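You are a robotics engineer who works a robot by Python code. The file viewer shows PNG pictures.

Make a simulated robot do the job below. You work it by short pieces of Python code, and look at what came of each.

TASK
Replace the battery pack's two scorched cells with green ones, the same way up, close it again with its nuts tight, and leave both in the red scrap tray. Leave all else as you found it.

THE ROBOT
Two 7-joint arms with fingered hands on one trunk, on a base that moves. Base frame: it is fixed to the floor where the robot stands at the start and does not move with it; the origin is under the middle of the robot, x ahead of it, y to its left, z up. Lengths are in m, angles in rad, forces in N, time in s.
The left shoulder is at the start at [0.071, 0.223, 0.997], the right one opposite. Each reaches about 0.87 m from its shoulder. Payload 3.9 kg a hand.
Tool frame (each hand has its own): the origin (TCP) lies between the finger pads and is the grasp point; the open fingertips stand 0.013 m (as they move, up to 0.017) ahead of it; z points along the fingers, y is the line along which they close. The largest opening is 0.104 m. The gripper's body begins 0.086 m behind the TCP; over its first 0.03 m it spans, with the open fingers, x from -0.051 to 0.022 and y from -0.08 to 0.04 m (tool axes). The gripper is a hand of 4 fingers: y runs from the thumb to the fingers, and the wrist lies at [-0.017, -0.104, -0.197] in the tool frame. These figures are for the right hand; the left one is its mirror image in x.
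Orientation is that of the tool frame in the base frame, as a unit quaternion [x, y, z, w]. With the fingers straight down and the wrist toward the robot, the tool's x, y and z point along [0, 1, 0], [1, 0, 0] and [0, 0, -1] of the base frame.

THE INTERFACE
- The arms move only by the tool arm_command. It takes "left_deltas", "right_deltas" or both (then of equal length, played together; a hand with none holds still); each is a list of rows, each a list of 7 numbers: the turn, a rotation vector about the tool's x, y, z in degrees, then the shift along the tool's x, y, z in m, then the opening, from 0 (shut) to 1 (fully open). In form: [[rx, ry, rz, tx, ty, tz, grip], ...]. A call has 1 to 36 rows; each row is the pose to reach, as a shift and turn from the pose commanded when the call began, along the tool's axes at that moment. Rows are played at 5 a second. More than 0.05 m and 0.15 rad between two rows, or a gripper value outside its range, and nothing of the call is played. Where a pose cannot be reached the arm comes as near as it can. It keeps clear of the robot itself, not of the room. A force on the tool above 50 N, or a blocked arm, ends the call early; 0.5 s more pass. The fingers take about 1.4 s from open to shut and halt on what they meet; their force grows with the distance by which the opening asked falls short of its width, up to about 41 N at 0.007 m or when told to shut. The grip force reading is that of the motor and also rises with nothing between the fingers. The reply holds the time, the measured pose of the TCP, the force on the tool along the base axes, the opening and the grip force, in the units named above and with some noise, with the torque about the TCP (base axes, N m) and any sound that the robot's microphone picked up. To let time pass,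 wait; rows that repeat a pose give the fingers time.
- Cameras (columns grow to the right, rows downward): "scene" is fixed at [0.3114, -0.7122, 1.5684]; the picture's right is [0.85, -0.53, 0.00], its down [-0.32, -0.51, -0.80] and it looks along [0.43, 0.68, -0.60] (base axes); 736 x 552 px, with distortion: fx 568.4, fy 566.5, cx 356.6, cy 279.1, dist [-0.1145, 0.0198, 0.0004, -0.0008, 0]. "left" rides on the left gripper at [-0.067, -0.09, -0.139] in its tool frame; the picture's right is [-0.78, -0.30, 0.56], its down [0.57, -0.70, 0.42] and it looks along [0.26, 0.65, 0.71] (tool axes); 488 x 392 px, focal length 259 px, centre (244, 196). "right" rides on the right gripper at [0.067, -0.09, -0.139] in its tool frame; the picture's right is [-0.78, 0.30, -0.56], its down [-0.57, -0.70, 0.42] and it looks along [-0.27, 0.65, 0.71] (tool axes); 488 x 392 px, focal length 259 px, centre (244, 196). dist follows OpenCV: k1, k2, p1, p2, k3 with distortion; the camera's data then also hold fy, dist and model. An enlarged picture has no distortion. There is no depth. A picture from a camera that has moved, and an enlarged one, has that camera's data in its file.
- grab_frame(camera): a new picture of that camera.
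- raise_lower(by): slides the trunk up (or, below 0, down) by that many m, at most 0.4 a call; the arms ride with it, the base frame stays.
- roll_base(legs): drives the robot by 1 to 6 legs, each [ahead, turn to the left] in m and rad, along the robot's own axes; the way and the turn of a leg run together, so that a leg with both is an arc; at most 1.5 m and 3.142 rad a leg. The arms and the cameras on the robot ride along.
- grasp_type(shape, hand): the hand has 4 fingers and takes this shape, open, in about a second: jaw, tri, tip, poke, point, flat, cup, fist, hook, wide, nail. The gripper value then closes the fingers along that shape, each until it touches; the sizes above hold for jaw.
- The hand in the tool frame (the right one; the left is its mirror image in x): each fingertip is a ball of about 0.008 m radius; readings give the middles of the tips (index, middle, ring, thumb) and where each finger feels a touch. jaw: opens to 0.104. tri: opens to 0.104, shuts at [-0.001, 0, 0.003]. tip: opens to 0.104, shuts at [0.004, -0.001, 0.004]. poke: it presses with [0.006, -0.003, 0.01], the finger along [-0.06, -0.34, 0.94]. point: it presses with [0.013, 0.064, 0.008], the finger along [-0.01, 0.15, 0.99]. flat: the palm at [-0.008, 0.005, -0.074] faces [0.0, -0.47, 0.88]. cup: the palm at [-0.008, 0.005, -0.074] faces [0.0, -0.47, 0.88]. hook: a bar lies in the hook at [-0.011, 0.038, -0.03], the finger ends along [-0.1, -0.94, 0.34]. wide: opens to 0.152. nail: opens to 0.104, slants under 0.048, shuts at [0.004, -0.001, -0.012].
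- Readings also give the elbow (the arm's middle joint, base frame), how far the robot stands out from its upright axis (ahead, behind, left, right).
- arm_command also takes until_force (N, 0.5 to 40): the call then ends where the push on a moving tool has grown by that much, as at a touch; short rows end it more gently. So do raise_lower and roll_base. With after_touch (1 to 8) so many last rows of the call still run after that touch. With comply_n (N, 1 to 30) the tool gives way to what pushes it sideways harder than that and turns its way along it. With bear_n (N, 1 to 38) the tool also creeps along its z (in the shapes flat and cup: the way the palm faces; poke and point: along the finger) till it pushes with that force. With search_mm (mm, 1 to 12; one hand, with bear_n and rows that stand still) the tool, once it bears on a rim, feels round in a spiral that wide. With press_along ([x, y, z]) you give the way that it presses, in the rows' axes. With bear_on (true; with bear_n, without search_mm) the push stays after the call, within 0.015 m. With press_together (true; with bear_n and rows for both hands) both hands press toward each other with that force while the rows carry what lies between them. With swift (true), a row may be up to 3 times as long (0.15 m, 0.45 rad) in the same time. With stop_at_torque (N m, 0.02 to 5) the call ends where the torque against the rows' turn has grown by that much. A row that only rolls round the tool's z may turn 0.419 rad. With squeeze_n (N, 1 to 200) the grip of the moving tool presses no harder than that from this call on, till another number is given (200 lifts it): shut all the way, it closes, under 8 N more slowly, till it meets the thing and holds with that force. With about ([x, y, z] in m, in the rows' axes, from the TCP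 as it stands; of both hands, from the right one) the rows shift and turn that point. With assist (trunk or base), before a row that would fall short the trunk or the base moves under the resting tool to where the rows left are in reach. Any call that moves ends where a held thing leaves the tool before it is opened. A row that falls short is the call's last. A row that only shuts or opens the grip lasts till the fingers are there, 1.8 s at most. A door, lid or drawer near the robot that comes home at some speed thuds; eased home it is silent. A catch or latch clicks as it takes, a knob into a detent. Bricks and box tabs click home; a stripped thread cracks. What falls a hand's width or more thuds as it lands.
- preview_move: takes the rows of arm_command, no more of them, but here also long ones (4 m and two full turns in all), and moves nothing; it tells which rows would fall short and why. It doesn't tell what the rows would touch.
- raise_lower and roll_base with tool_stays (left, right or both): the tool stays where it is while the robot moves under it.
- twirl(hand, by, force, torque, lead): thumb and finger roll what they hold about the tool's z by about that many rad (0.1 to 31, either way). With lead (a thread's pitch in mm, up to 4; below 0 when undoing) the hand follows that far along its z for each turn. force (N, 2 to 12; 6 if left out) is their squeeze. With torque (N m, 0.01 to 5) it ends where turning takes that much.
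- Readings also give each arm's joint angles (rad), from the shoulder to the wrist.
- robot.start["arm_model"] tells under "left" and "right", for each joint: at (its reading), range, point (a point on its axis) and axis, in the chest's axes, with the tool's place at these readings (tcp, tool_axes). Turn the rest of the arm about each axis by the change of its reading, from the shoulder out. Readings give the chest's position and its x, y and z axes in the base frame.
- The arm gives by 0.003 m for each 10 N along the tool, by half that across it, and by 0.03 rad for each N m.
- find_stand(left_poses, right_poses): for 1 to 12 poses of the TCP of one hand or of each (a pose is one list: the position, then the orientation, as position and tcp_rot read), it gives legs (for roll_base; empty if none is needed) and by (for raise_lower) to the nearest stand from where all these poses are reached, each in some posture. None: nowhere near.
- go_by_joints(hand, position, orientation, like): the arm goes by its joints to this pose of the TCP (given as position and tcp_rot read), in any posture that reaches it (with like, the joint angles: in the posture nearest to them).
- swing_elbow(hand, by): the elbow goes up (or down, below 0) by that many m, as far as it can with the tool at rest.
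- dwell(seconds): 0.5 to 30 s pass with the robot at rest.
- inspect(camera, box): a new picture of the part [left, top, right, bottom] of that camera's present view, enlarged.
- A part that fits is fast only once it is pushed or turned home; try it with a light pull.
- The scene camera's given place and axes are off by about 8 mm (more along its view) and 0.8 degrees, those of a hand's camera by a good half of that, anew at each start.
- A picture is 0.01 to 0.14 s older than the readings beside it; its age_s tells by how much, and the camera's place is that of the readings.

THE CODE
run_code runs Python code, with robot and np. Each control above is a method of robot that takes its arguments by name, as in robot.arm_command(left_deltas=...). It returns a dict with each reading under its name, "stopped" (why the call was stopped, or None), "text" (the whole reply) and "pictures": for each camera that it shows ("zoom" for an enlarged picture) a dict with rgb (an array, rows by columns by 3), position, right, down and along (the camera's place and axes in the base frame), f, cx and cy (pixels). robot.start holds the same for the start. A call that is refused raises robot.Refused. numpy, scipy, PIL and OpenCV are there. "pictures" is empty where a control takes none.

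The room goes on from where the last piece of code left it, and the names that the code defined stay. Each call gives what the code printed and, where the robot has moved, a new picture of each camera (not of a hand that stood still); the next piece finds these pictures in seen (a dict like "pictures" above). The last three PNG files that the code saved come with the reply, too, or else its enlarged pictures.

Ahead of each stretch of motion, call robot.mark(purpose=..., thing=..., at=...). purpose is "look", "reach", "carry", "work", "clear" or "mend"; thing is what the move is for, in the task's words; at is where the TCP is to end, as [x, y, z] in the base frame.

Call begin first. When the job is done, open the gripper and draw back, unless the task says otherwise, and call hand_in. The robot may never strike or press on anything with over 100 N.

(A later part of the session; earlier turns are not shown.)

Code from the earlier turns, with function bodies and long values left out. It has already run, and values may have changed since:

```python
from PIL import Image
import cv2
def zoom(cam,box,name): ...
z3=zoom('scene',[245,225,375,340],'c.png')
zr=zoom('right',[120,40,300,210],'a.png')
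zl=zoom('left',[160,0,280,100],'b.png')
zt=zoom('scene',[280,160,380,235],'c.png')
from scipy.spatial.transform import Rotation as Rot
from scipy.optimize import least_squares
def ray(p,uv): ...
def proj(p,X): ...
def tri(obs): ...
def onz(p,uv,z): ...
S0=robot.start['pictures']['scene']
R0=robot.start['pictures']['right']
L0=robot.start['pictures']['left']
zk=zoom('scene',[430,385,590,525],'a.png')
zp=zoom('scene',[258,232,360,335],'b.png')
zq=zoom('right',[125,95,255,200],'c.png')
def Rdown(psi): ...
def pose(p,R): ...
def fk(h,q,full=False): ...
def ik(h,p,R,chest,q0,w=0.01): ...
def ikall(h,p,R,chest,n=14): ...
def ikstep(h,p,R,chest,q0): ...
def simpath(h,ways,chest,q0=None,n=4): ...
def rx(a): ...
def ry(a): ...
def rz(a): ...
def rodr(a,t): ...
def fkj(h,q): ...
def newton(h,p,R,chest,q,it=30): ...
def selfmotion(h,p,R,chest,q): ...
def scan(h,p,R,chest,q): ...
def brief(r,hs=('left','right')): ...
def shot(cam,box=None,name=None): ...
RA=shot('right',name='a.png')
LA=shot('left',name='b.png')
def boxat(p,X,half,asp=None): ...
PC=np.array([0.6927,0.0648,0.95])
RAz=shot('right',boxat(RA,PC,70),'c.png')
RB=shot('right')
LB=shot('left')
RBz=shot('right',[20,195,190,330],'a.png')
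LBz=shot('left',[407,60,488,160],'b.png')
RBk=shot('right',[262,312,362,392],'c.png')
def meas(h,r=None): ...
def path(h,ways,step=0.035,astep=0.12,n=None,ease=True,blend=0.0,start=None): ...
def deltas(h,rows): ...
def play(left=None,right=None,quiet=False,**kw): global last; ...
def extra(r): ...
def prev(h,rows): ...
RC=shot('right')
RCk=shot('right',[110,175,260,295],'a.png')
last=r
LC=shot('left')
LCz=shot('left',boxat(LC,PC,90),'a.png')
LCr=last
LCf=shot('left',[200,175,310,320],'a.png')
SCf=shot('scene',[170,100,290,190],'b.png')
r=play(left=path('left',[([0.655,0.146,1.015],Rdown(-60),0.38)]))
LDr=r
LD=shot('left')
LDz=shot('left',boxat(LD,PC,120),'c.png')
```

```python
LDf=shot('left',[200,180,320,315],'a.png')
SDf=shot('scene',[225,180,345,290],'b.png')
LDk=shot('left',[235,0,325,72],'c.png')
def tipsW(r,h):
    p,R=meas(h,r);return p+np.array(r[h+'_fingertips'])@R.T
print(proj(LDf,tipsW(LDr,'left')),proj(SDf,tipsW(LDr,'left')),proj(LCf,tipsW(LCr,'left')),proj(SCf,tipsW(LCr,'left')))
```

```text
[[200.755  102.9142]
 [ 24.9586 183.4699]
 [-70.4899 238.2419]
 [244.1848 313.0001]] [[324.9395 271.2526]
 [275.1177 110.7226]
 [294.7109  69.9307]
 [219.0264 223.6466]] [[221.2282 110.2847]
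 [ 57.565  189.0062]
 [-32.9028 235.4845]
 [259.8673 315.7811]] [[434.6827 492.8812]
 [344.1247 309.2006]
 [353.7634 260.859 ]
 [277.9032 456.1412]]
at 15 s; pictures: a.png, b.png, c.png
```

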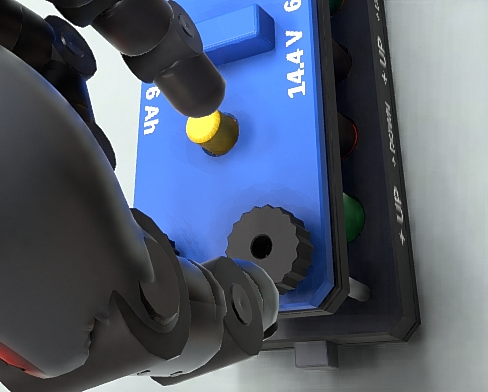

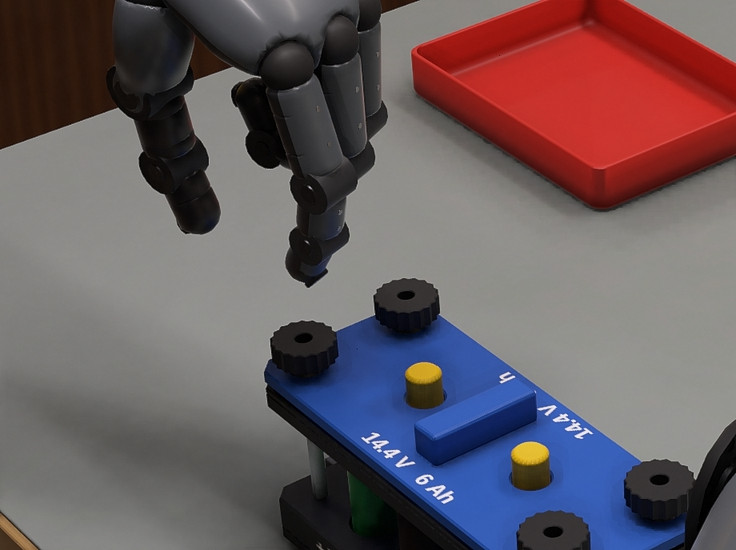

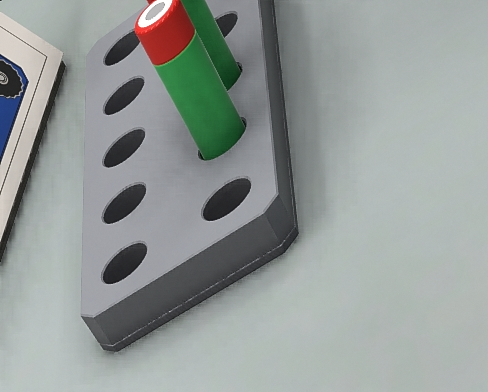

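```python
from scipy.ndimage import map_coordinates,gaussian_filter
from scipy.optimize import minimize
def circ(X,r,n=48,axis=(0,0,1)):
    a=np.array(axis,float);a/=np.linalg.norm(a);e1=np.cross(a,[0.3,1,0.1]);e1/=np.linalg.norm(e1);e2=np.cross(a,e1)
    t=np.linspace(0,2*np.pi,n,endpoint=False);return np.array(X)+r*(np.outer(np.cos(t),e1)+np.outer(np.sin(t),e2))
def fitcirc(p,uv,X,r,axis=(0,0,1),rng_=3,sc=(0.9,1.1),mask=None,sig=0.8):
    E=proj(p,circ(X,r,axis=axis))-proj(p,X)
    T=np.roll(E,-1,0)-np.roll(E,1,0);N=np.stack([T[:,1],-T[:,0]],1);N/=np.linalg.norm(N,axis=1)[:,None]
    if mask is not None:
        k=mask(E/np.linalg.norm(E,axis=1)[:,None]);E=E[k];N=N[k]
    im=gaussian_filter(np.sqrt(p['rgb'].astype(float)),(sig,sig,0))
    def sc_(x):
        Q=np.array(uv)+x[:2]+E*x[2]
        a=np.stack([map_coordinates(im[...,c],[(Q+N)[:,1],(Q+N)[:,0]],order=1,mode='nearest')-map_coordinates(im[...,c],[(Q-N)[:,1],(Q-N)[:,0]],order=1,mode='nearest') for c in range(3)],1)
        return -np.mean(np.sqrt(np.linalg.norm(a,axis=1)))
    best=min((np.array([dx,dy,s]) for dx in np.arange(-rng_,rng_+.1,1) for dy in np.arange(-rng_,rng_+.1,1) for s in np.linspace(*sc,3)),key=sc_)
    x=minimize(sc_,best,method='Nelder-Mead',options=dict(initial_simplex=np.vstack([best,best+np.diag([.5,.5,.02])]),xatol=.02,fatol=1e-4)).x
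    return np.array(uv)+x[:2],x[2]*r,np.array(uv)+x[:2]+E*x[2]
def sheet(items,name,half=30,z=4,cols=6):
    tiles=[]
    for p,c,Q in items:
        M=np.array([[z,0,z*(half-c[0])],[0,z,z*(half-c[1])]],float)
        t=cv2.warpAffine((255*(p['rgb']/255.)**0.7).astype(np.uint8),M,(2*half*z,2*half*z),flags=cv2.INTER_CUBIC)
        for q in list(Q[::2])+[c]:
            cv2.circle(t,tuple(int(round(v)) for v in (q-c+half)*z),1,(255,0,255),-1)
        tiles.append(t)
    while len(tiles)%cols:tiles.append(tiles[0]*0)
    Image.fromarray(np.vstack([np.hstack(tiles[i:i+cols]) for i in range(0,len(tiles),cols)])).save(name)
for p,c in [(z3,'scene'),(zp,'scene'),(zk,'scene'),(zt,'scene'),(zr,'right'),(zq,'right'),(zl,'left'),(S0,'scene'),(R0,'right'),(L0,'left')]: p['cam']=c
X0=dict(FL=[0.7047,0.1447,0.969],NL=[0.6572,0.1387,0.969],FR=[0.728,-0.009,0.969],NR=[0.6808,-0.0152,0.969],pL=[0.6878,0.0984,0.966],pR=[0.6979,0.0329,0.966])
raw=[(zp,dict(FL=(280,37),NL=(170,83),FR=(552,235),NR=(437,290),pL=(298,119),pR=(413,206))),
(SDf,dict(FL=(405,295),NL=(303,338),FR=(660,479),NR=(553,532),pL=(423,371),pR=(531,453))),
(zr,dict(FL=(175,47),NL=(139,93),FR=(402,218),NR=(394,269),pL=(232,129),pR=(333,202))),
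(RAz,dict(FL=(144,67),NL=(100,133),FR=(407,215),NR=(383,282),pL=(205,148),pR=(321,210))),
(RBz,dict(FL=(139,91),NL=(72,181),FR=(438,218),NR=(404,305),pL=(207,176),pR=(339,228))),
(LCz,dict(FL=(148,328),NL=(236,326),FR=(205,78),NR=(286,57),pL=(209,246),pR=(232,137))),
(LDz,dict(NL=(262,341),FR=(191,92),NR=(258,62),pL=(221,257),pR=(224,141))),(LBz,dict(FL=(352,120))),
(LCf,dict(FL=(286,58),NL=(374,56))),(LDf,dict(NL=(261,246),pL=(203,127)))]
OBS=[];items=[]
for p,d in raw:
    for k,uv in d.items():
        c,rr,Q=fitcirc(p,uv,X0[k],0.0027 if k[0]!='p' else 0.0055,rng_=1)
        OBS.append((p,k,c,1.0));items.append((p,c,Q));print(k,(c-uv).round(1),round(rr*1000,2),end=' | ')
    print()
sheet(items,'a.png',half=22,z=4,cols=6)
```

```text
FL [-0.9 -0.8] 3.26 | NL [-1.  -0.4] 3.24 | FR [-0.7 -0.7] 3.29 | NR [-0.   0.1] 3.31 | pL [-0.4  0.7] 7.06 | pR [-0.7 -0.2] 7.07 | 
FL [ 0.7 -0.2] 3.25 | NL [ 0.2 -0.2] 3.34 | FR [-0.9  0.4] 3.3 | NR [-0.4 -0.5] 3.29 | pL [-0.1  1.6] 7.04 | pR [-1.5 -0.1] 7.07 | 
FL [-0.4  0.3] 3.08 | NL [ 0.8 -0.7] 3.18 | FR [ 3.  -1.6] 3.17 | NR [ 1.2 -0.4] 3.08 | pL [ 1.9 -1. ] 6.76 | pR [ 3.  -1.8] 6.84 | 
FL [ 0.6 -0.6] 3.18 | NL [ 0.2 -1.2] 2.98 | FR [ 0.  -0.9] 3.19 | NR [ 0.3 -0.8] 3.04 | pL [ 1.  -0.4] 6.74 | pR [0.1 0.2] 6.77 | 
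FL [ 0.7 -0.5] 3.36 | NL [ 1.1 -0.1] 3.42 | FR [ 0.1 -0.8] 3.34 | NR [ 0.3 -0.2] 3.35 | pL [-0.1 -0.5] 6.68 | pR [0.1 0.3] 6.75 | 
FL [-1.5 -0.3] 3.12 | NL [-1.  -0.6] 3.01 | FR [-0.9 -0.1] 3.12 | NR [-1.4  0.1] 3.22 | pL [-0.4  1.1] 6.73 | pR [-0.9  0.6] 6.75 | 
NL [-0.1 -0.2] 3.33 | FR [-1.1 -0.8] 3.07 | NR [-1.  -0.8] 3.22 | pL [-1.   1.6] 5.24 | pR [-0.9  1.1] 6.78 | 
FL [-0.6 -0. ] 3.17 | 
FL [-1.5 -0.6] 3.12 | NL [-1.3 -0.9] 3.03 | 
NL [0.  0.5] 3.34 | pL [-0.6 -3.5] 6.68 |
at 15 s; pictures: a.png
```

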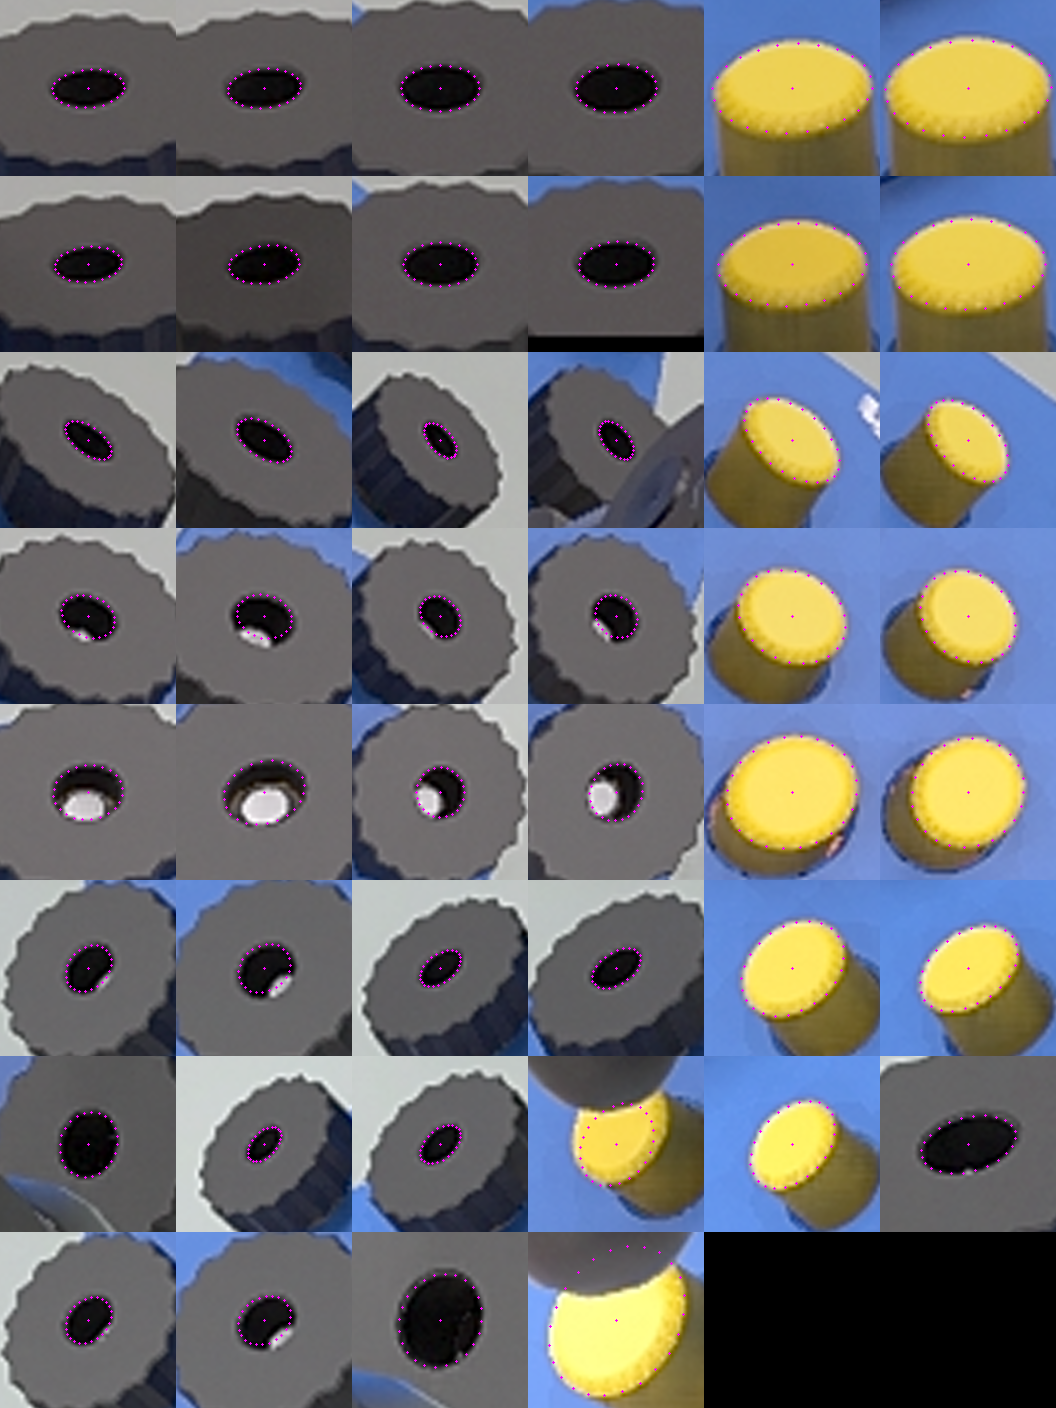

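```python
OBS=[o for o in OBS if not(o[0] is LDz and o[1]=='pL')]
X0.update({f'n{i+1}':[0.7315+0.0052*i,-0.3292-0.0396*i,0.889] for i in range(5)});X0.update({f'f{i+1}':[0.7753+0.0052*i,-0.3231-0.0396*i,0.889] for i in range(5)})
X0.update(cA=[0.737,-0.3685,0.94],cB=[0.7422,-0.4085,0.94])
raw=[(zk,dict(n1=(157,143),n4=(399,342),n5=(490,417),f2=(304,148),f3=(385,211),f4=(470,277),f5=(562,349),cA=(250,120),cB=(335,187))),
(RBk,dict(n1=(117,191),n5=(368,284),f3=(252,134),f4=(311,158),f5=(367,181),cA=(268,217),cB=(336,243))),
(RCk,dict(n1=(103,152),n4=(359,314),n5=(435,362),f1=(163,70),f3=(322,177),f4=(395,227),f5=(464,274),cA=(245,162),cB=(340,225))),
(LDk,dict(n1=(227,199),f1=(124,262),f2=(124,203),f3=(124,147),f4=(124,95)))]
items=[]
for p,d in raw:
    for k,uv in d.items():
        c,rr,Q=fitcirc(p,uv,X0[k],0.0098 if k[0]!='c' else 0.0068,rng_=2,sc=(0.95,1.05))
        OBS.append((p,k,c,1.0));items.append((p,c,Q));print(k,(c-uv).round(1),round(rr*1000,2),end=' | ')
    print()
sheet(items,'a.png',half=36,z=2,cols=6)
TIPOBS=[];items=[]
for p,r_,i,uv,d in [(LCf,LCr,0,(214,94),(0.5,0.8)),(LDf,LDr,0,(197,88),(0.5,0.8)),(LCf,LCr,3,(258,298),(1,-0.5)),(LDf,LDr,3,(246,300),(1,-.5)),
  (SCf,LCr,0,(410,472),(-0.8,0.5)),(SCf,LCr,3,(253,438),(0.6,0.7)),(SDf,LDr,0,(307,261),(-0.8,0.5)),(SDf,LDr,3,(199,213),(0.6,0.7))]:
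    X=tipsW(r_,'left')[i];d=np.array(d)/np.linalg.norm(d)
    c,rr,Q=fitcirc(p,uv,X,0.0075,axis=X-p['position'],rng_=4,mask=lambda E:E@d>-0.1)
    print(i,(c-uv).round(1),rr,(c-proj(p,X)).round(1));items.append((p,c,Q));TIPOBS.append((p,r_,'left',i,c))
sheet(items,'b.png',half=50,z=3,cols=4)
```

```text
n1 [-0.6  0.1] 9.94 | n4 [-0.5  0.8] 10.0 | n5 [-0.1  1.2] 10.01 | f2 [-0.2  0.1] 9.99 | f3 [-0.8  0. ] 9.96 | f4 [-0.3  0.9] 9.97 | f5 [-1.3 -0.1] 9.98 | cA [-0.5  0.3] 7.04 | cB [-1.2 -0.5] 7.04 | 
n1 [-0.3  0.3] 9.87 | n5 [-0.7 -0.1] 9.9 | f3 [-0.5  0.3] 9.88 | f4 [-1.1  0.2] 9.9 | f5 [-1.3 -0. ] 9.88 | cA [2.5 1.4] 6.97 | cB [0.6 0.6] 7.01 | 
n1 [-0.5  0.2] 9.8 | n4 [-0.2  0.5] 9.88 | n5 [-0.4  0.4] 9.84 | f1 [0.5 0.5] 9.79 | f3 [0.1 0.6] 9.84 | f4 [ 0.2 -0.2] 9.85 | f5 [ 0.4 -0.4] 9.87 | cA [0.6 0.5] 6.87 | cB [-0.3 -0.2] 6.88 | 
n1 [-0.9  0. ] 9.71 | f1 [0.1 1. ] 9.7 | f2 [-0.1  0.4] 9.73 | f3 [-0.4  0.8] 9.71 | f4 [-0.5  0.8] 9.68 | 
0 [-2.5 -2. ] 0.007511442405372981 [ -9.7 -18.3]
0 [-0.6  1.4] 0.0071925721269476255 [ -4.4 -13.5]
3 [-4.7 -3.2] 0.007685499792492259 [ -6.5 -21. ]
3 [-2.   0.3] 0.007512816823266716 [ -0.2 -12.7]
0 [-2.9 -1.2] 0.006814014806095975 [-27.5 -22.1]
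3 [-0.2 -0.2] 0.008526144655153662 [-25.1 -18.3]
0 [ 0.2 -0.3] 0.008165610464513905 [-17.7 -10.5]
3 [-0.9 -1.4] 0.008281719604349348 [-21.  -12.1]
at 15 s; pictures: a.png, b.png
```

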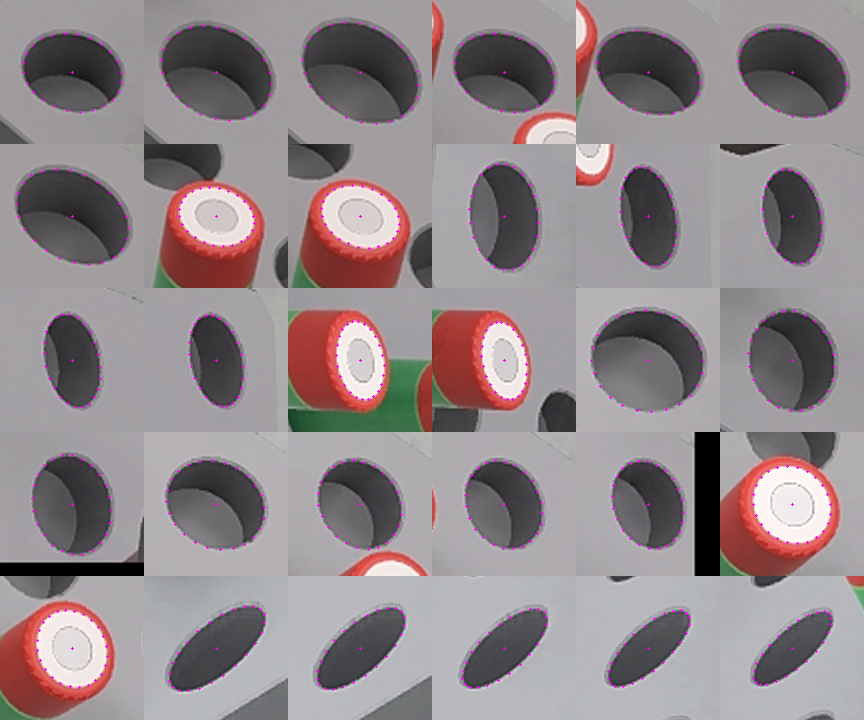

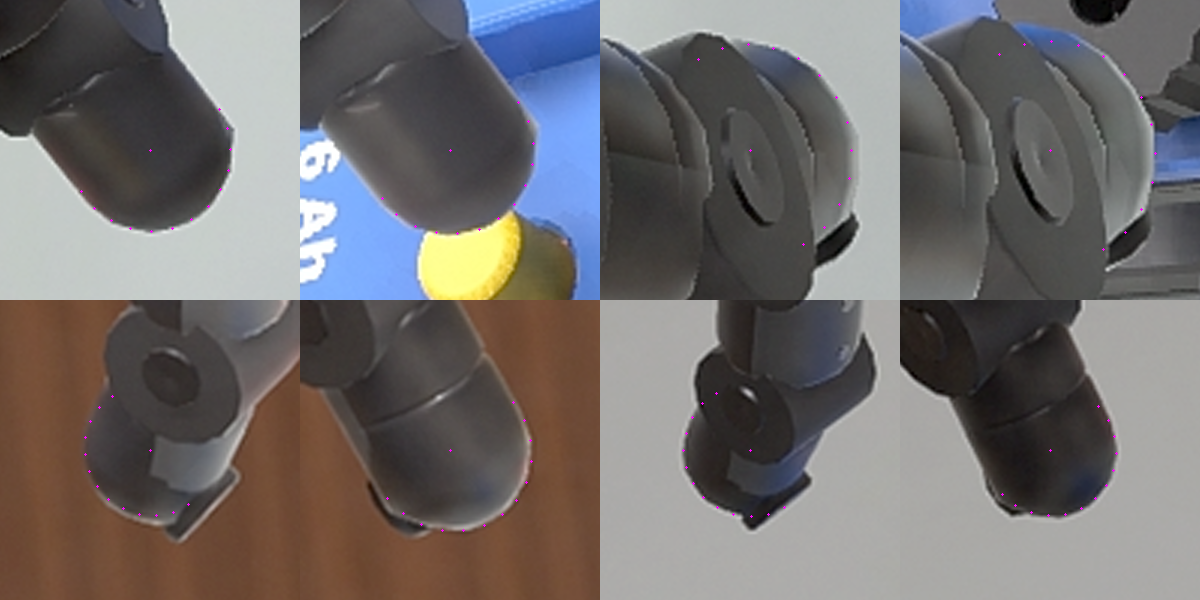

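```python
def camR(p): return np.array([p['right'],p['down'],p['along']]).T
for r_,p,h in [(robot.start,L0,'left'),(LCr,LC,'left'),(LDr,LD,'left'),(robot.start,R0,'right')]:
    t,R=meas(h,r_);print(R.T@(p['position']-t),Rot.from_matrix(R.T@camR(p)).as_rotvec(degrees=True))
    pf,Rf=fk(h,np.array(r_[h+'_joint angles']));Rc=np.array(r_['chest axes']).T;pf=Rc@pf+r_['chest position'];print('   fk',pf-t,R.T@(p['position']-pf))
def orth(M):
    u,s,vt=np.linalg.svd(M);return u@vt
CAL={c:np.zeros(6) for c in ('scene','left','right')}
def corr(p,cal=None,dv=None):
    c=(cal or CAL)[p['cam']];R=orth(camR(p));t=np.array(p['position'])+R@c[:3];R=R@Rot.from_rotvec(c[3:]).as_matrix()
    if dv is not None: t=t+dv[:3];R=Rot.from_rotvec(dv[3:]).as_matrix()@R
    q=dict(p);q.update(position=t,right=R[:,0],down=R[:,1],along=R[:,2]);return q
def vkey(p): return (p['cam'],)+tuple(np.round(p['position'],4))+tuple(np.round(p['along'],4))
LEVEL=[['FL','NL','FR','NR'],['pL','pR'],['n1','n4','n5','f1','f2','f3','f4','f5'],['cA','cB']]
def BA(verbose=True,vs=0.0005,va=0.001):
    global CAL,XP,DV
    names=sorted({o[1] for o in OBS});views=sorted({vkey(o[0]) for o in OBS if o[0]['cam']!='scene'})
    cams=['scene','left','right'];nv=len(views)
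    def unpack(x):
        cal={c:x[6*i:6*i+6] for i,c in enumerate(cams)};dv={v:x[18+6*i:24+6*i] for i,v in enumerate(views)}
        X={n:x[18+6*nv+3*i:21+6*nv+3*i] for i,n in enumerate(names)};return cal,dv,X
    def res(x,det=False):
        cal,dv,X=unpack(x);out=[];cache={};D=[]
        def cp(p):
            if id(p) not in cache: cache[id(p)]=corr(p,cal,dv.get(vkey(p)))
            return cache[id(p)]
        for p,k,uv,s in OBS:
            q=cp(p);e=proj(q,X[k])-uv;out.append(e/(0.6*s));D.append((p['cam'],k,e))
        for p,r_,h,i,uv in TIPOBS:
            q=cp(p);T=tipsW(r_,h)[i];d=(T-q['position'])@q['along'];e=(proj(q,T)-uv)*d/p['f'];out.append(e/0.0009);D.append((p['cam'],'tip%d mm'%i,e*1000))
        for c in cams: out.append(cal[c]/np.array([.006,.006,.008,.012,.012,.012] if c=='scene' else [.004,.004,.005,.007,.007,.007]))
        for v in views: out.append(dv[v]/np.array([vs]*3+[va]*3))
        for g in LEVEL:
            z=np.array([X[n][2] for n in g if n in X])
            if len(z):out.append((z-z.mean())/0.0002)
        return D if det else np.concatenate(out)
    x0=np.r_[np.concatenate([CAL[c] for c in cams]),np.zeros(6*nv),np.concatenate([X0[n] for n in names])]
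    s=least_squares(res,x0,x_scale=1e-3,loss='soft_l1',f_scale=2,max_nfev=30)
    CAL,DV,XP=unpack(s.x);X0.update(XP)
    sd=np.sqrt(np.diag(np.linalg.inv(s.jac.T@s.jac)));c_,d_,x_=unpack(sd)
    if verbose:
        for c in cams:print(c,(CAL[c][:3]*1000).round(1),np.degrees(CAL[c][3:]).round(2),'sd',(c_[c][:3]*1000).round(1),np.degrees(c_[c][3:]).round(2))
        for n in names:print(n,XP[n],(x_[n]*1000).round(1))
        for v in views:print(v[:4],(DV[v][:3]*1000).round(1),np.degrees(DV[v][3:]).round(2))
        print([(a,b,c.round(1).tolist()) for a,b,c in res(s.x,True) if np.abs(c).max()>1.0 or 'tip' in b]);print('cost',s.cost,len(s.fun))
BA()
```

```text
[-0.0674 -0.0907 -0.1423] [ -35.9343  -47.0967 -139.8114]
   fk [ 0.0006 -0.0001  0.0016] [-0.0673 -0.0913 -0.1407]
[-0.0685 -0.089  -0.1429] [ -36.2319  -47.2552 -139.7658]
   fk [ 0.0002 -0.0014  0.0007] [-0.0676 -0.0901 -0.1422]
[-0.068  -0.0897 -0.1416] [ -36.1483  -47.3359 -139.7141]
   fk [-0.0003 -0.0005 -0.0018] [-0.0675 -0.0899 -0.1433]
[ 0.0664 -0.0882 -0.14  ] [-36.1362  46.9636 139.8051]
   fk [ 0.0007 -0.0016  0.0008] [ 0.068  -0.0889 -0.1392]
scene [-1.2  1.7 15. ] [-0.12  0.28  0.26] sd [2.5 2.5 2. ] [0.14 0.14 0.11]
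left [1.1 3.2 2. ] [-0.15  0.2  -0.1 ] sd [0.7 0.8 0.9] [0.12 0.12 0.11]
right [-5.  -1.1  3.5] [-0.03 -0.38  0.13] sd [1.  1.  0.9] [0.12 0.11 0.1 ]
FL [0.7143 0.1519 0.9583] [0.5 0.5 0.6]
FR [ 0.7342 -0.0065  0.9584] [0.6 0.6 0.6]
NL [0.6669 0.1459 0.9584] [0.5 0.5 0.6]
NR [ 0.6867 -0.0125  0.9584] [0.6 0.6 0.6]
cA [ 0.7415 -0.3633  0.9305] [1.  0.9 0.9]
cB [ 0.7464 -0.4028  0.9305] [1.1 1.  0.9]
f1 [ 0.7801 -0.3183  0.8789] [1.  0.9 1. ]
f2 [ 0.7851 -0.3579  0.879 ] [1.1 1.  1. ]
f3 [ 0.79   -0.3975  0.879 ] [1.1 1.  1. ]
f4 [ 0.7949 -0.4371  0.879 ] [1.2 1.1 1. ]
f5 [ 0.7999 -0.4767  0.879 ] [1.3 1.2 1. ]
n1 [ 0.7366 -0.3237  0.879 ] [1.  0.9 1. ]
n4 [ 0.7513 -0.4425  0.879 ] [1.2 1.1 1. ]
n5 [ 0.7563 -0.4821  0.879 ] [1.2 1.1 1. ]
pL [0.6962 0.1034 0.9557] [0.5 0.5 0.6]
pR [0.7047 0.036  0.9557] [0.5 0.5 0.6]
('left', np.float64(0.4573), np.float64(0.3734), np.float64(1.3304)) [ 0.3 -0.   0.2] [-0.02 -0.04  0.01]
('left', np.float64(0.5139), np.float64(0.2545), np.float64(1.233)) [-0.3  0.4 -0. ] [ 0.01  0.   -0.03]
('left', np.float64(0.5508), np.float64(0.1881), np.float64(1.1575)) [ 0.1 -0.1 -0.3] [0.04 0.01 0.01]
('right', np.float64(0.4166), np.float64(0.0739), np.float64(1.372)) [-0.5  0.3 -0.4] [0.02 0.07 0.02]
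('right', np.float64(0.4168), np.float64(0.0755), np.float64(1.1622)) [-0.3 -0.   0.3] [ 0.01 -0.   -0.02]
('right', np.float64(0.5814), np.float64(0.0762), np.float64(1.3728)) [ 0.5 -0.1 -0.2] [-0.01 -0.02 -0.02]
('right', np.float64(0.5901), np.float64(-0.3451), np.float64(1.1903)) [ 0.4 -0.1  0.2] [-0.01 -0.04  0.01]
[('left', 'tip0 mm', [0.8, 1.1]), ('left', 'tip0 mm', [-0.8, -0.3]), ('left', 'tip3 mm', [-0.3, 1.4]), ('left', 'tip3 mm', [-1.7, -0.4]), ('scene', 'tip0 mm', [0.4, 1.3]), ('scene', 'tip3 mm', [-1.2, 0.2]), ('scene', 'tip0 mm', [-0.1, -0.4]), ('scene', 'tip3 mm', [0.4, 0.1])]
cost 21.38833767167746 242
at 15 s; pictures: none, as the robot has not moved
```

```python
MOUNT={'left':[],'right':[]}
def addmount(r_,p,h):
    t,R=meas(h,r_);MOUNT[h].append((R.T@(p['position']-t),R.T@orth(camR(p))))
def mount(h):
    return np.mean([m[0] for m in MOUNT[h]],0),Rot.from_matrix([m[1] for m in MOUNT[h]]).mean().as_matrix()
def tcp_from_cam(p,h):
    o,M=mount(h);R=orth(camR(p))@M.T;return p['position']-R@o,R
for r_,p,h in [(robot.start,L0,'left'),(LCr,LC,'left'),(LDr,LD,'left'),(robot.start,R0,'right')]: addmount(r_,p,h)
for t,q,p,h in [([0.5481,0.4398,1.1896],[0.707,0.708,0,-0.001],LB,'left'),([0.3815,0.4391,1.1892],[0.707,0.707,0,0],LA,'left'),([0.6728,0.0083,1.2323],[0.706,0.708,0,0],RB,'right'),([0.5048,0.0072,1.2319],[0.707,0.708,0,0],RA,'right'),([0.6908,-0.4002,1.0496],Rot.from_matrix(Rdown(8)).as_quat(),RC,'right')]:
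    addmount({h+'_position':t,h+'_tcp_rot':q},p,h)
for h in MOUNT: print(h,np.array([m[0] for m in MOUNT[h]]),mount(h)[0])
print(tcp_from_cam(LC,'left')[0],tcp_from_cam(LD,'left')[0],tcp_from_cam(RC,'right')[0])
for r_,p in [(LCr,LC),(LDr,LD)]:
    t,R=tcp_from_cam(p,'left');r_['left_position']=t;r_['left_tcp_rot']=Rot.from_matrix(R).as_quat()
BA(vs=0.0001,va=0.0002)
```

```text
left [[-0.0674 -0.0907 -0.1423]
 [-0.0685 -0.089  -0.1429]
 [-0.068  -0.0897 -0.1416]
 [-0.0661 -0.0911 -0.1408]
 [-0.0672 -0.0905 -0.1405]] [-0.0674 -0.0902 -0.1416]
right [[ 0.0664 -0.0882 -0.14  ]
 [ 0.0682 -0.0912 -0.1405]
 [ 0.0668 -0.0881 -0.1401]
 [ 0.0686 -0.0921 -0.1407]] [ 0.0675 -0.0899 -0.1403]
[0.6256 0.2396 1.0915] [0.654  0.1443 1.0155] [ 0.6889 -0.3993  1.0502]
scene [ 2.  -0.9 14.6] [-0.27  0.12  0.4 ] sd [2.1 2.3 1.1] [0.13 0.12 0.08]
left [-0.1  1.9  2.3] [-0.29  0.44 -0.26] sd [0.5 0.6 0.8] [0.09 0.07 0.06]
right [-2.8 -2.6  4.7] [-0.22 -0.63  0.  ] sd [0.6 0.7 0.7] [0.07 0.08 0.06]
FL [0.7142 0.1511 0.9588] [0.4 0.3 0.5]
FR [ 0.7344 -0.0071  0.9587] [0.4 0.4 0.6]
NL [0.6668 0.145  0.9591] [0.4 0.3 0.5]
NR [ 0.6869 -0.0131  0.959 ] [0.4 0.4 0.5]
cA [ 0.7419 -0.3638  0.9307] [0.6 0.5 0.8]
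cB [ 0.7469 -0.4033  0.9307] [0.6 0.5 0.8]
f1 [ 0.7803 -0.3188  0.8788] [0.6 0.5 0.8]
f2 [ 0.7853 -0.3583  0.8789] [0.6 0.5 0.8]
f3 [ 0.7902 -0.3979  0.8789] [0.6 0.5 0.8]
f4 [ 0.7952 -0.4375  0.8789] [0.7 0.5 0.9]
f5 [ 0.8002 -0.4771  0.8788] [0.7 0.5 0.9]
n1 [ 0.7368 -0.3242  0.879 ] [0.5 0.4 0.8]
n4 [ 0.7517 -0.4429  0.8789] [0.6 0.5 0.8]
n5 [ 0.7567 -0.4825  0.8789] [0.6 0.5 0.9]
pL [0.6962 0.1026 0.9562] [0.4 0.4 0.5]
pR [0.7048 0.0354 0.9562] [0.4 0.4 0.5]
('left', np.float64(0.4573), np.float64(0.3734), np.float64(1.3304)) [ 0. -0.  0.] [-0. -0.  0.]
('left', np.float64(0.5139), np.float64(0.2545), np.float64(1.233)) [-0.  0. -0.] [ 0.  0. -0.]
('left', np.float64(0.5508), np.float64(0.1881), np.float64(1.1575)) [ 0. -0. -0.] [ 0. -0.  0.]
('right', np.float64(0.4166), np.float64(0.0739), np.float64(1.372)) [-0.2  0.1 -0.1] [0.01 0.03 0.01]
('right', np.float64(0.4168), np.float64(0.0755), np.float64(1.1622)) [-0.  -0.1  0.1] [-0. -0. -0.]
('right', np.float64(0.5814), np.float64(0.0762), np.float64(1.3728)) [ 0.2 -0.1  0. ] [-0.01 -0.02 -0.  ]
('right', np.float64(0.5901), np.float64(-0.3451), np.float64(1.1903)) [0. 0. 0.] [ 0. -0.  0.]
[('right', 'FR', [1.1, 0.5]), ('right', 'NR', [1.1, 0.9]), ('right', 'NL', [1.3, -0.2]), ('left', 'tip0 mm', [0.4, 0.4]), ('left', 'tip0 mm', [-0.4, -0.3]), ('left', 'tip3 mm', [-0.6, 0.9]), ('left', 'tip3 mm', [-1.3, -0.3]), ('scene', 'tip0 mm', [0.6, 0.8]), ('scene', 'tip3 mm', [-1.1, -0.2]), ('scene', 'tip0 mm', [-0.1, -0.0]), ('scene', 'tip3 mm', [0.5, 0.7])]
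cost 38.08672358870107 242
at 15 s; pictures: none, as the robot has not moved
```

```python
BA(verbose=False,vs=0.0002,va=0.0004)
def setpack():
    global PKC,PU,PV,PYAW
    PKC=np.mean([XP[k] for k in('FL','NL','FR','NR')],0)*[1,1,0]
    PU=(XP['FR']+XP['NR']-XP['FL']-XP['NL'])*[1,1,0];PU/=np.linalg.norm(PU);PV=np.array([-PU[1],PU[0],0]);PYAW=np.degrees(np.arctan2(PV[1],PV[0]))
setpack();print(PKC,PU,PV,PYAW)
def W(u,v,z): return PKC+u*PU+v*PV+[0,0,z]
def UV(X): X=np.array(X)-PKC;return np.array([X@PU,X@PV,X[2]])
for k in('FL','NL','FR','NR','pL','pR'):print(k,UV(XP[k]))
def ctri(obs):
    X,e=tri([(corr(p),uv) for p,uv in obs]);return UV(X),np.round(np.array(e)*1000,1)
def onplane(p,uv,n,d):
    o,r=ray(corr(p),uv);return o+r*(d-o@n)/(r@n)
def onv(p,uv,v): return UV(onplane(p,uv,PV,PKC@PV+v))
def onu(p,uv,u): return UV(onplane(p,uv,PU,PKC@PU+u))
def atz(p,uv,z): return UV(onz(corr(p),uv,z))
print('stud NL foot',ctri([(zp,(187,251)),(zq,(80,105))]))
print('tray bottom',[tri([(corr(a),b) for a,b in [(zt,(380,452)),(zl,(367,124))]])])
print('table corner',tri([(corr(shot('scene')),(156,229)),(corr(LB),(331,334)),(corr(LA),(289,249))]))
def big(p,name,s=2,pts=None,lines=None,gam=0.6):
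    t=cv2.resize((255*(p['rgb']/255.)**gam).astype(np.uint8),None,fx=s,fy=s,interpolation=cv2.INTER_CUBIC);q=corr(p)
    f=lambda X:((np.atleast_2d(proj(q,X))+0.5)*s-0.5)
    for L in lines or []: cv2.polylines(t,[np.round(f(np.array(L))*8).astype(np.int32)],True,(255,0,255),1,cv2.LINE_AA,3)
    for X in pts if pts is not None else []: cv2.circle(t,tuple(np.round(f(X)[0]).astype(int)),2,(0,255,255),-1)
    Image.fromarray(t).save(name)
big(zp,'a.png');big(LBz,'b.png');big(zr,'c.png')
```

```text
[0.7005 0.0687 0.    ] [ 0.1248 -0.9922  0.    ] [0.9922 0.1248 0.    ] 7.170314892008701
FL [-0.0798  0.0239  0.959 ]
NL [-0.0797 -0.0239  0.9592]
FR [0.0797 0.0239 0.959 ]
NR [ 0.0798 -0.0239  0.9592]
pL [-0.0339 -0.0001  0.9564]
pR [ 0.0339 -0.0001  0.9565]
stud NL foot (array([-0.0789, -0.0248,  0.8844]), array([0., 0.]))
tray bottom [(array([0.8918, 0.3059, 0.8597]), [0.0015162400390477178, 0.0015162400390475506])]
table corner (array([0.5248, 0.4985, 0.864 ]), [0.002048959191019024, 0.0009107253250250968, 0.0026948396435361494])
at 15 s; pictures: a.png, b.png, c.png
```

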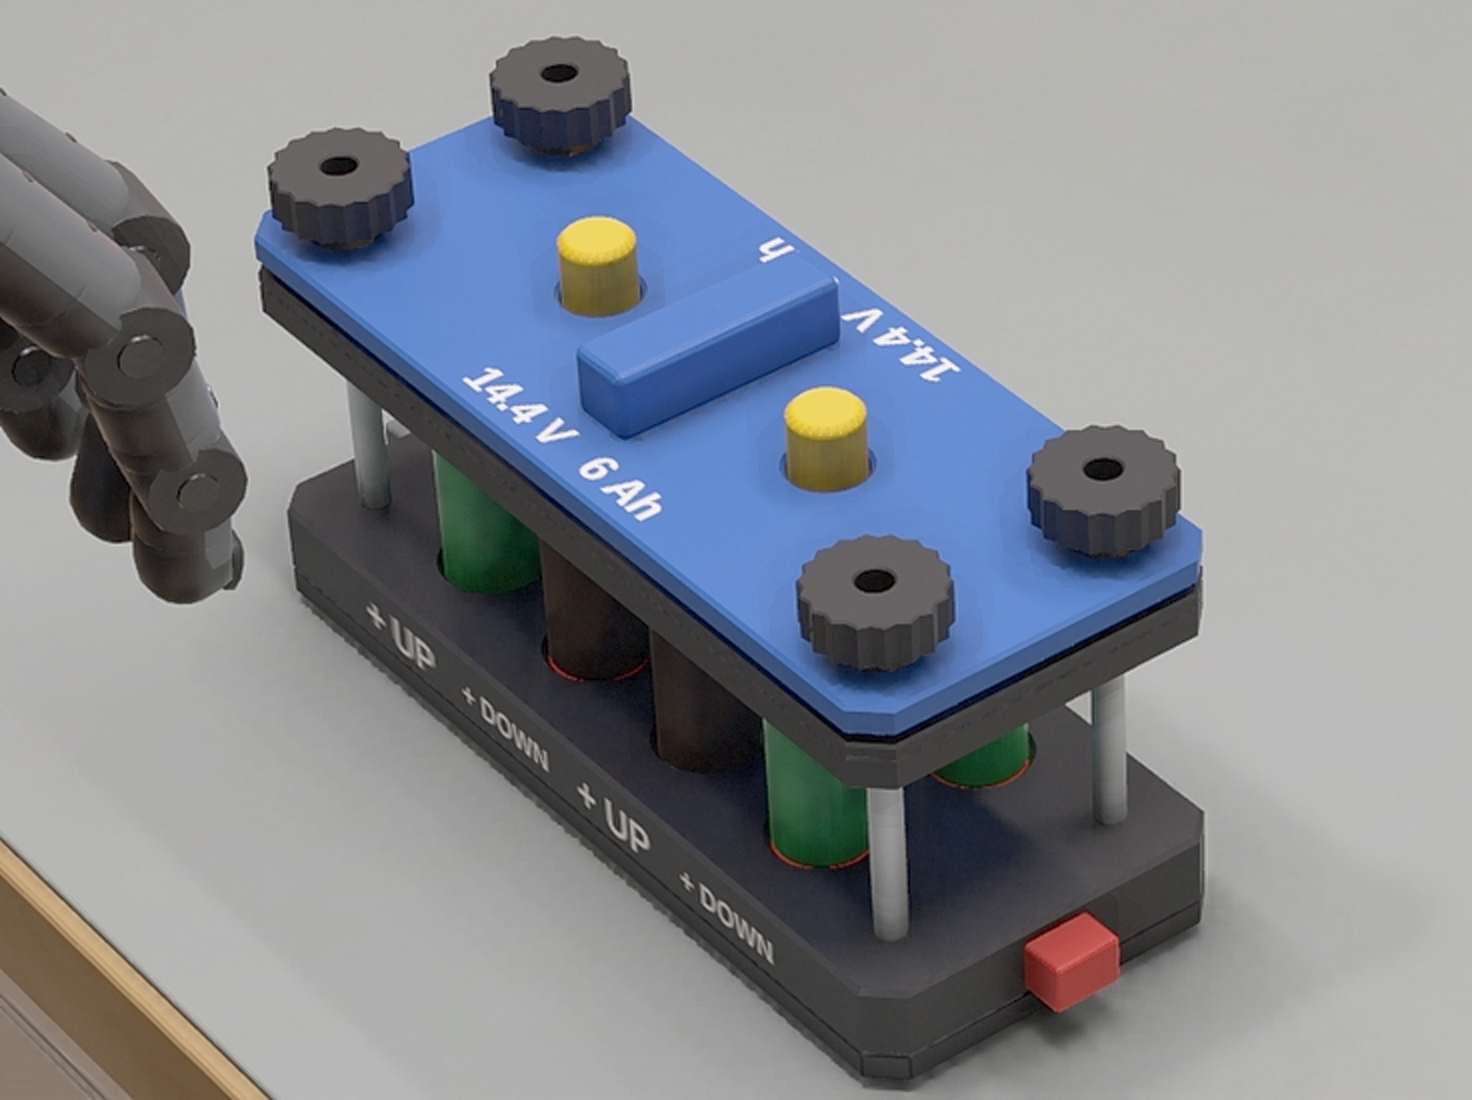

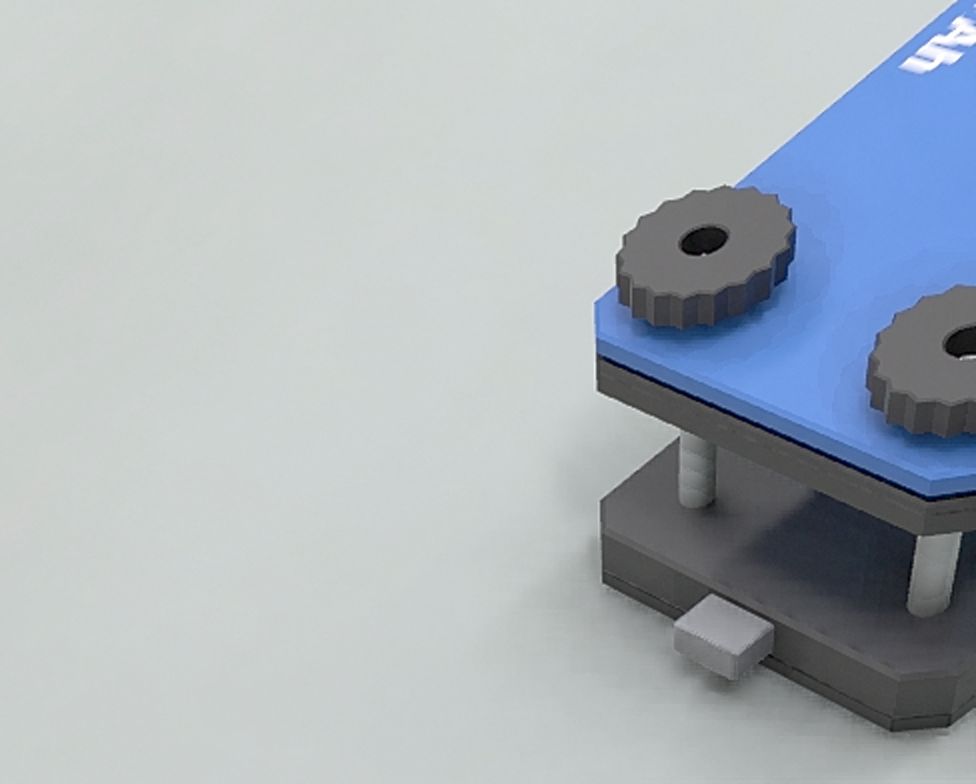

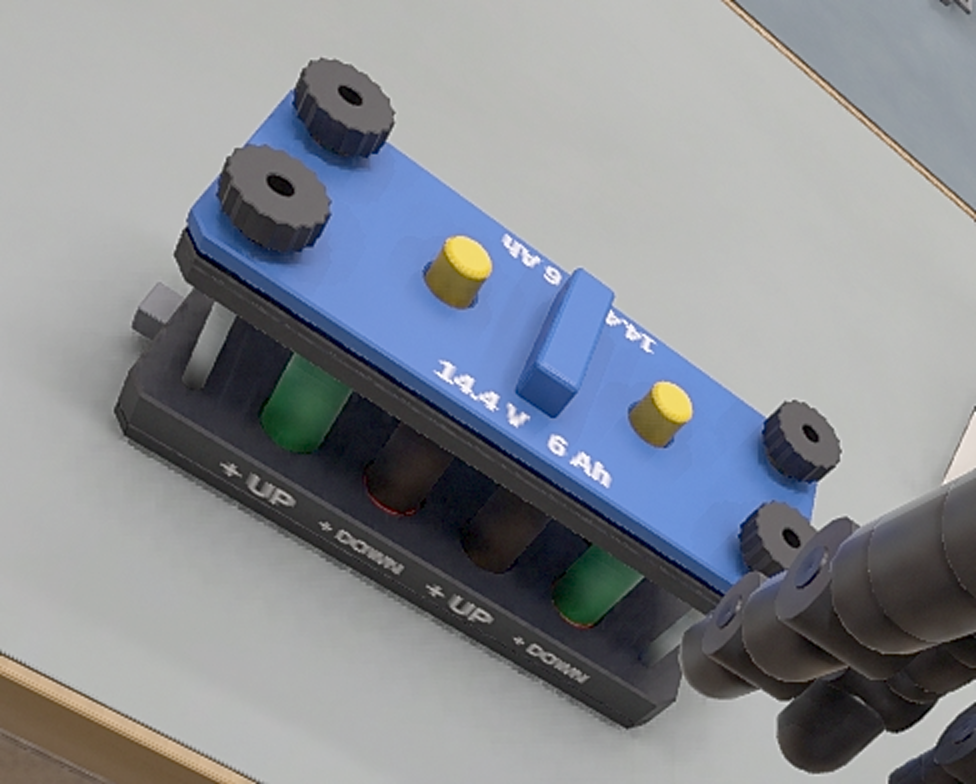

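```python
def h2(u,v): return ((u+0.5)/2-0.5,(v+0.5)/2-0.5)
print('lid corner (left end, near)',ctri([(zp,h2(256,238)),(zr,h2(206,243))]),ctri([(LBz,h2(932,480)),(zr,h2(189,214))]))
for zz in (0.942,0.943,0.944,0.945):
    print(zz,[atz(zp,h2(*q),zz)[:2] for q in [(256,238),(846,709),(893,713),(1197,562),(1201,534)]])
X,_=ctri([(LBz,h2(932,480)),(zr,h2(189,214))])
for nm,q in dict(lidtop=(893,713),lidbot=(894,735),holdtop=(895,744),holdbot=(897,788),basetop=(908,997),pad=(909,1058),basebot=(909,1077)).items():
    print(nm,onu(zp,h2(*q),0.095),onv(zp,h2(*q),-0.033))
for zz in (0.959,): print('nut rim',atz(zp,h2(797,583),zz),atz(zp,h2(954,578),zz),atz(zp,h2(880,627),zz))
c=atz(zp,h2(880,627),0.959);print('nut bottom',onu(zp,h2(881,671),c[0]))
print('rib',[atz(zp,h2(*q),0.943) for q in [(581,407),(626,438),(839,342)]],onu(zp,h2(622,386),0.0065))
print('cellfeet',[atz(zp,h2(*q),0.883) for q in [(487,563),(597,650),(706,740),(821,836),(983,755)]])
```

```text
lid corner (left end, near) (array([-0.0872, -0.0386,  0.945 ]), array([0.9, 0.9])) (array([-0.094 , -0.0322,  0.9431]), array([0.3, 0.3]))
0.942 [array([-0.0921, -0.0355]), array([ 0.086 , -0.0354]), array([ 0.0918, -0.0301]), array([0.0925, 0.0336]), array([0.0869, 0.0391])]
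0.943 [array([-0.0908, -0.0363]), array([ 0.087 , -0.0361]), array([ 0.0928, -0.0308]), array([0.0935, 0.0328]), array([0.0879, 0.0383])]
0.944 [array([-0.0895, -0.037 ]), array([ 0.0881, -0.0368]), array([ 0.0938, -0.0316]), array([0.0945, 0.032 ]), array([0.0889, 0.0374])]
0.945 [array([-0.0882, -0.0377]), array([ 0.0891, -0.0375]), array([ 0.0948, -0.0323]), array([0.0955, 0.0311]), array([0.0899, 0.0366])]
lidtop [ 0.095  -0.0324  0.9452] [ 0.0958 -0.033   0.946 ]
lidbot [ 0.095  -0.0324  0.9406] [ 0.0958 -0.033   0.9414]
holdtop [ 0.095  -0.0323  0.9386] [ 0.096  -0.033   0.9396]
holdbot [ 0.095  -0.0323  0.9293] [ 0.0959 -0.033   0.9303]
basetop [ 0.095  -0.0322  0.8836] [ 0.0962 -0.033   0.8849]
pad [ 0.095  -0.0326  0.87  ] [ 0.0956 -0.033   0.8707]
basebot [ 0.095  -0.0328  0.8658] [ 0.0953 -0.033   0.8662]
nut rim [ 0.072  -0.0339  0.959 ] [ 0.0874 -0.0135  0.959 ] [ 0.09   -0.0306  0.959 ]
nut bottom [ 0.09   -0.0308  0.95  ]
rib [array([-0.0099, -0.0211,  0.943 ]), array([ 0.0026, -0.0204,  0.943 ]), array([0.0034, 0.0251, 0.943 ])] [ 0.0065 -0.0228  0.9573]
cellfeet [array([-0.0515, -0.0182,  0.883 ]), array([-0.0171, -0.0176,  0.883 ]), array([ 0.0167, -0.0176,  0.883 ]), array([ 0.0511, -0.0178,  0.883 ]), array([0.0517, 0.0175, 0.883 ])]
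at 15 s; pictures: none, as the robot has not moved
```

```python
ZT=0.865
MID={'left':np.array([-0.004,-0.0003,0.0037]),'right':np.array([0.004,-0.0003,0.0037])}
def tcpfor(h,X,R): return np.array(X,float)-R@MID[h]
def truepose(h,add=True):
    p=shot(h)
    if add and not any(np.allclose(p['position'],m) for m in SEENPOS): addmount(last,p,h);SEENPOS.append(p['position'])
    return tcp_from_cam(p,h)
SEENPOS=[]
NUT={k:XP[k].copy() for k in('FL','NL','FR','NR')}
RN=Rdown(-60)
g=tcpfor('left',[*NUT['NL'][:2],0.955],RN);print(g)
r=play(left=path('left',[(g+[0,0,0.025],RN,0.34),(g,RN,0.32)],step=0.02,blend=0.5))
t,R=truepose('left');print(t,(t-g)*1000,r['left_fingertips'])
LE=shot('left',[190,170,320,310],'a.png');SE=shot('scene',[230,200,330,290],'b.png')
```

```text
[0.6705 0.1466 0.9587]
left err mm [-0.9 -1.2 -0.9] deg [0.11 0.03 0.02]
left [0.6696 0.1454 0.9578] F [0.1, -0.2, 1.5] T [-0.04, 0.02, -0.01] w 0.0307 gf 0.1 q [0.436, 1.059, -0.468, 2.208, 1.279, -1.182, -0.115]
stopped: None t 16.3
>> left joints allow a turn about the tool's z of: [3.142, -2.618]
[0.6689 0.1441 0.9569] [-1.6147 -2.4173 -1.799 ] [[-0.0093, 0.0234, 0.0048], [0.0113, -0.0039, -0.0459], [0.0298, -0.0061, -0.054], [0.0009, -0.0263, 0.004]]
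at 16 s; pictures: scene, left, a.png, b.png
```

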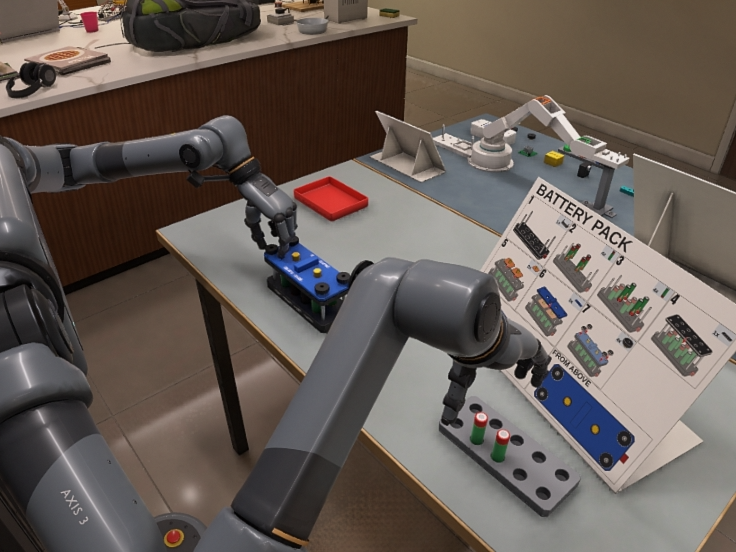

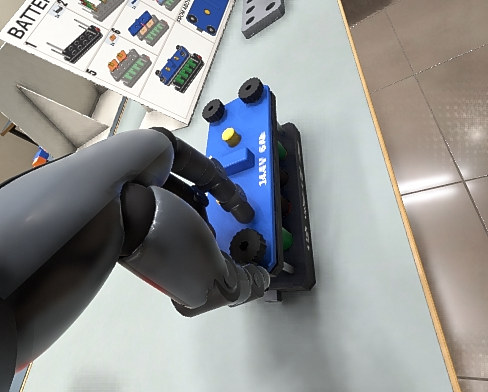

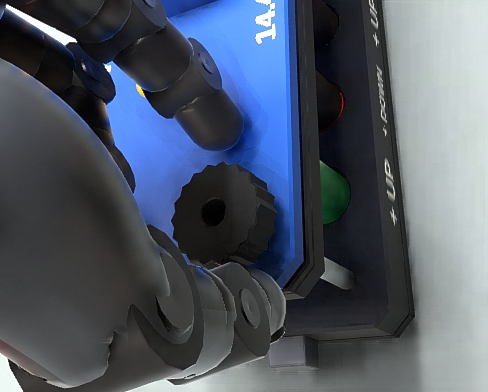

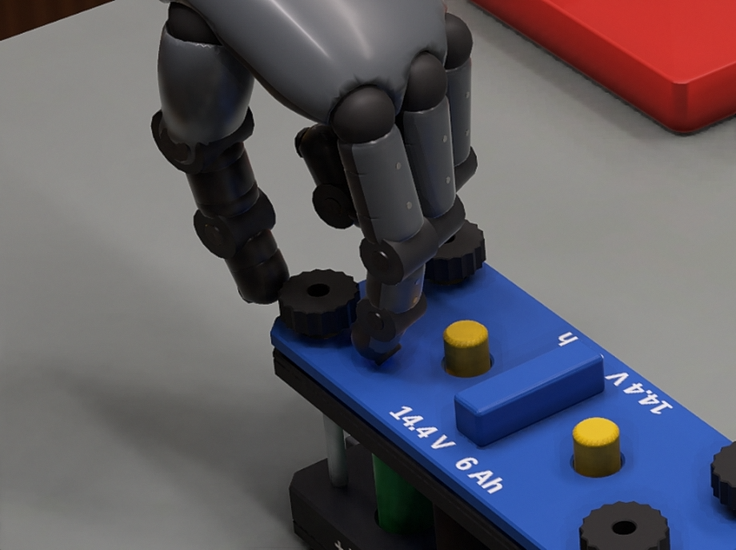

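```python
def locate(p,uv,X,r,**k):
    c,rr,Q=fitcirc(corr(p),uv,X,r,**k);return c,rr,Q
c1,rr,Q=locate(LE,(213,211),NUT['NL'],0.0032,rng_=2);print(c1,rr,proj(corr(LE),NUT['NL']),onz(corr(LE),c1,0.959)-NUT['NL'])
tp=t+np.array(r['left_fingertips'])@R.T;print(tp[[0,3]],(tp[0]+tp[3])/2-NUT['NL'])
items=[]
for p,i,uv,d in [(LE,0,(218,128),(0.5,0.8)),(LE,3,(259,305),(1,-0.5)),(SE,3,(263,279),(0.3,0.7)),(SE,0,(377,335),(-0.8,0.5))]:
    X=tp[i];d=np.array(d)/np.linalg.norm(d);q=corr(p)
    c,rr,Q=fitcirc(q,uv,X,0.0075,axis=X-q['position'],rng_=3,sc=(0.97,1.03),mask=lambda E:E@d>-0.1)
    print(i,c,rr,(c-proj(q,X))*np.linalg.norm(X-q['position'])/q['f']*1000);items.append((p,c,Q))
sheet(items,'a.png',half=50,z=3,cols=4)
print(np.array([m[0] for m in MOUNT['left']]))
```

```text
[213.4005 212.0885] 0.0033369752570983156 [207.1489 210.8447] [-0.0017  0.0003 -0.0002]
[[0.6725 0.1192 0.952 ]
 [0.6565 0.1674 0.953 ]] [-0.0024 -0.0015 -0.0067]
0 [215.9054 124.4341] 0.007151682185039051 [-0.5021 -0.0676]
3 [253.1444 305.2269] 0.0073113594573717584 [ 1.3589 -2.5818]
3 [259.7766 279.9136] 0.007834539851380402 [ 0.0313 -1.1532]
0 [376.2195 334.2246] 0.008085527391618358 [ 1.0061 -2.606 ]
[[-0.0674 -0.0907 -0.1423]
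 [-0.0685 -0.089  -0.1429]
 [-0.068  -0.0897 -0.1416]
 [-0.0661 -0.0911 -0.1408]
 [-0.0672 -0.0905 -0.1405]
 [-0.0689 -0.0888 -0.1409]]
at 16 s; pictures: a.png
```

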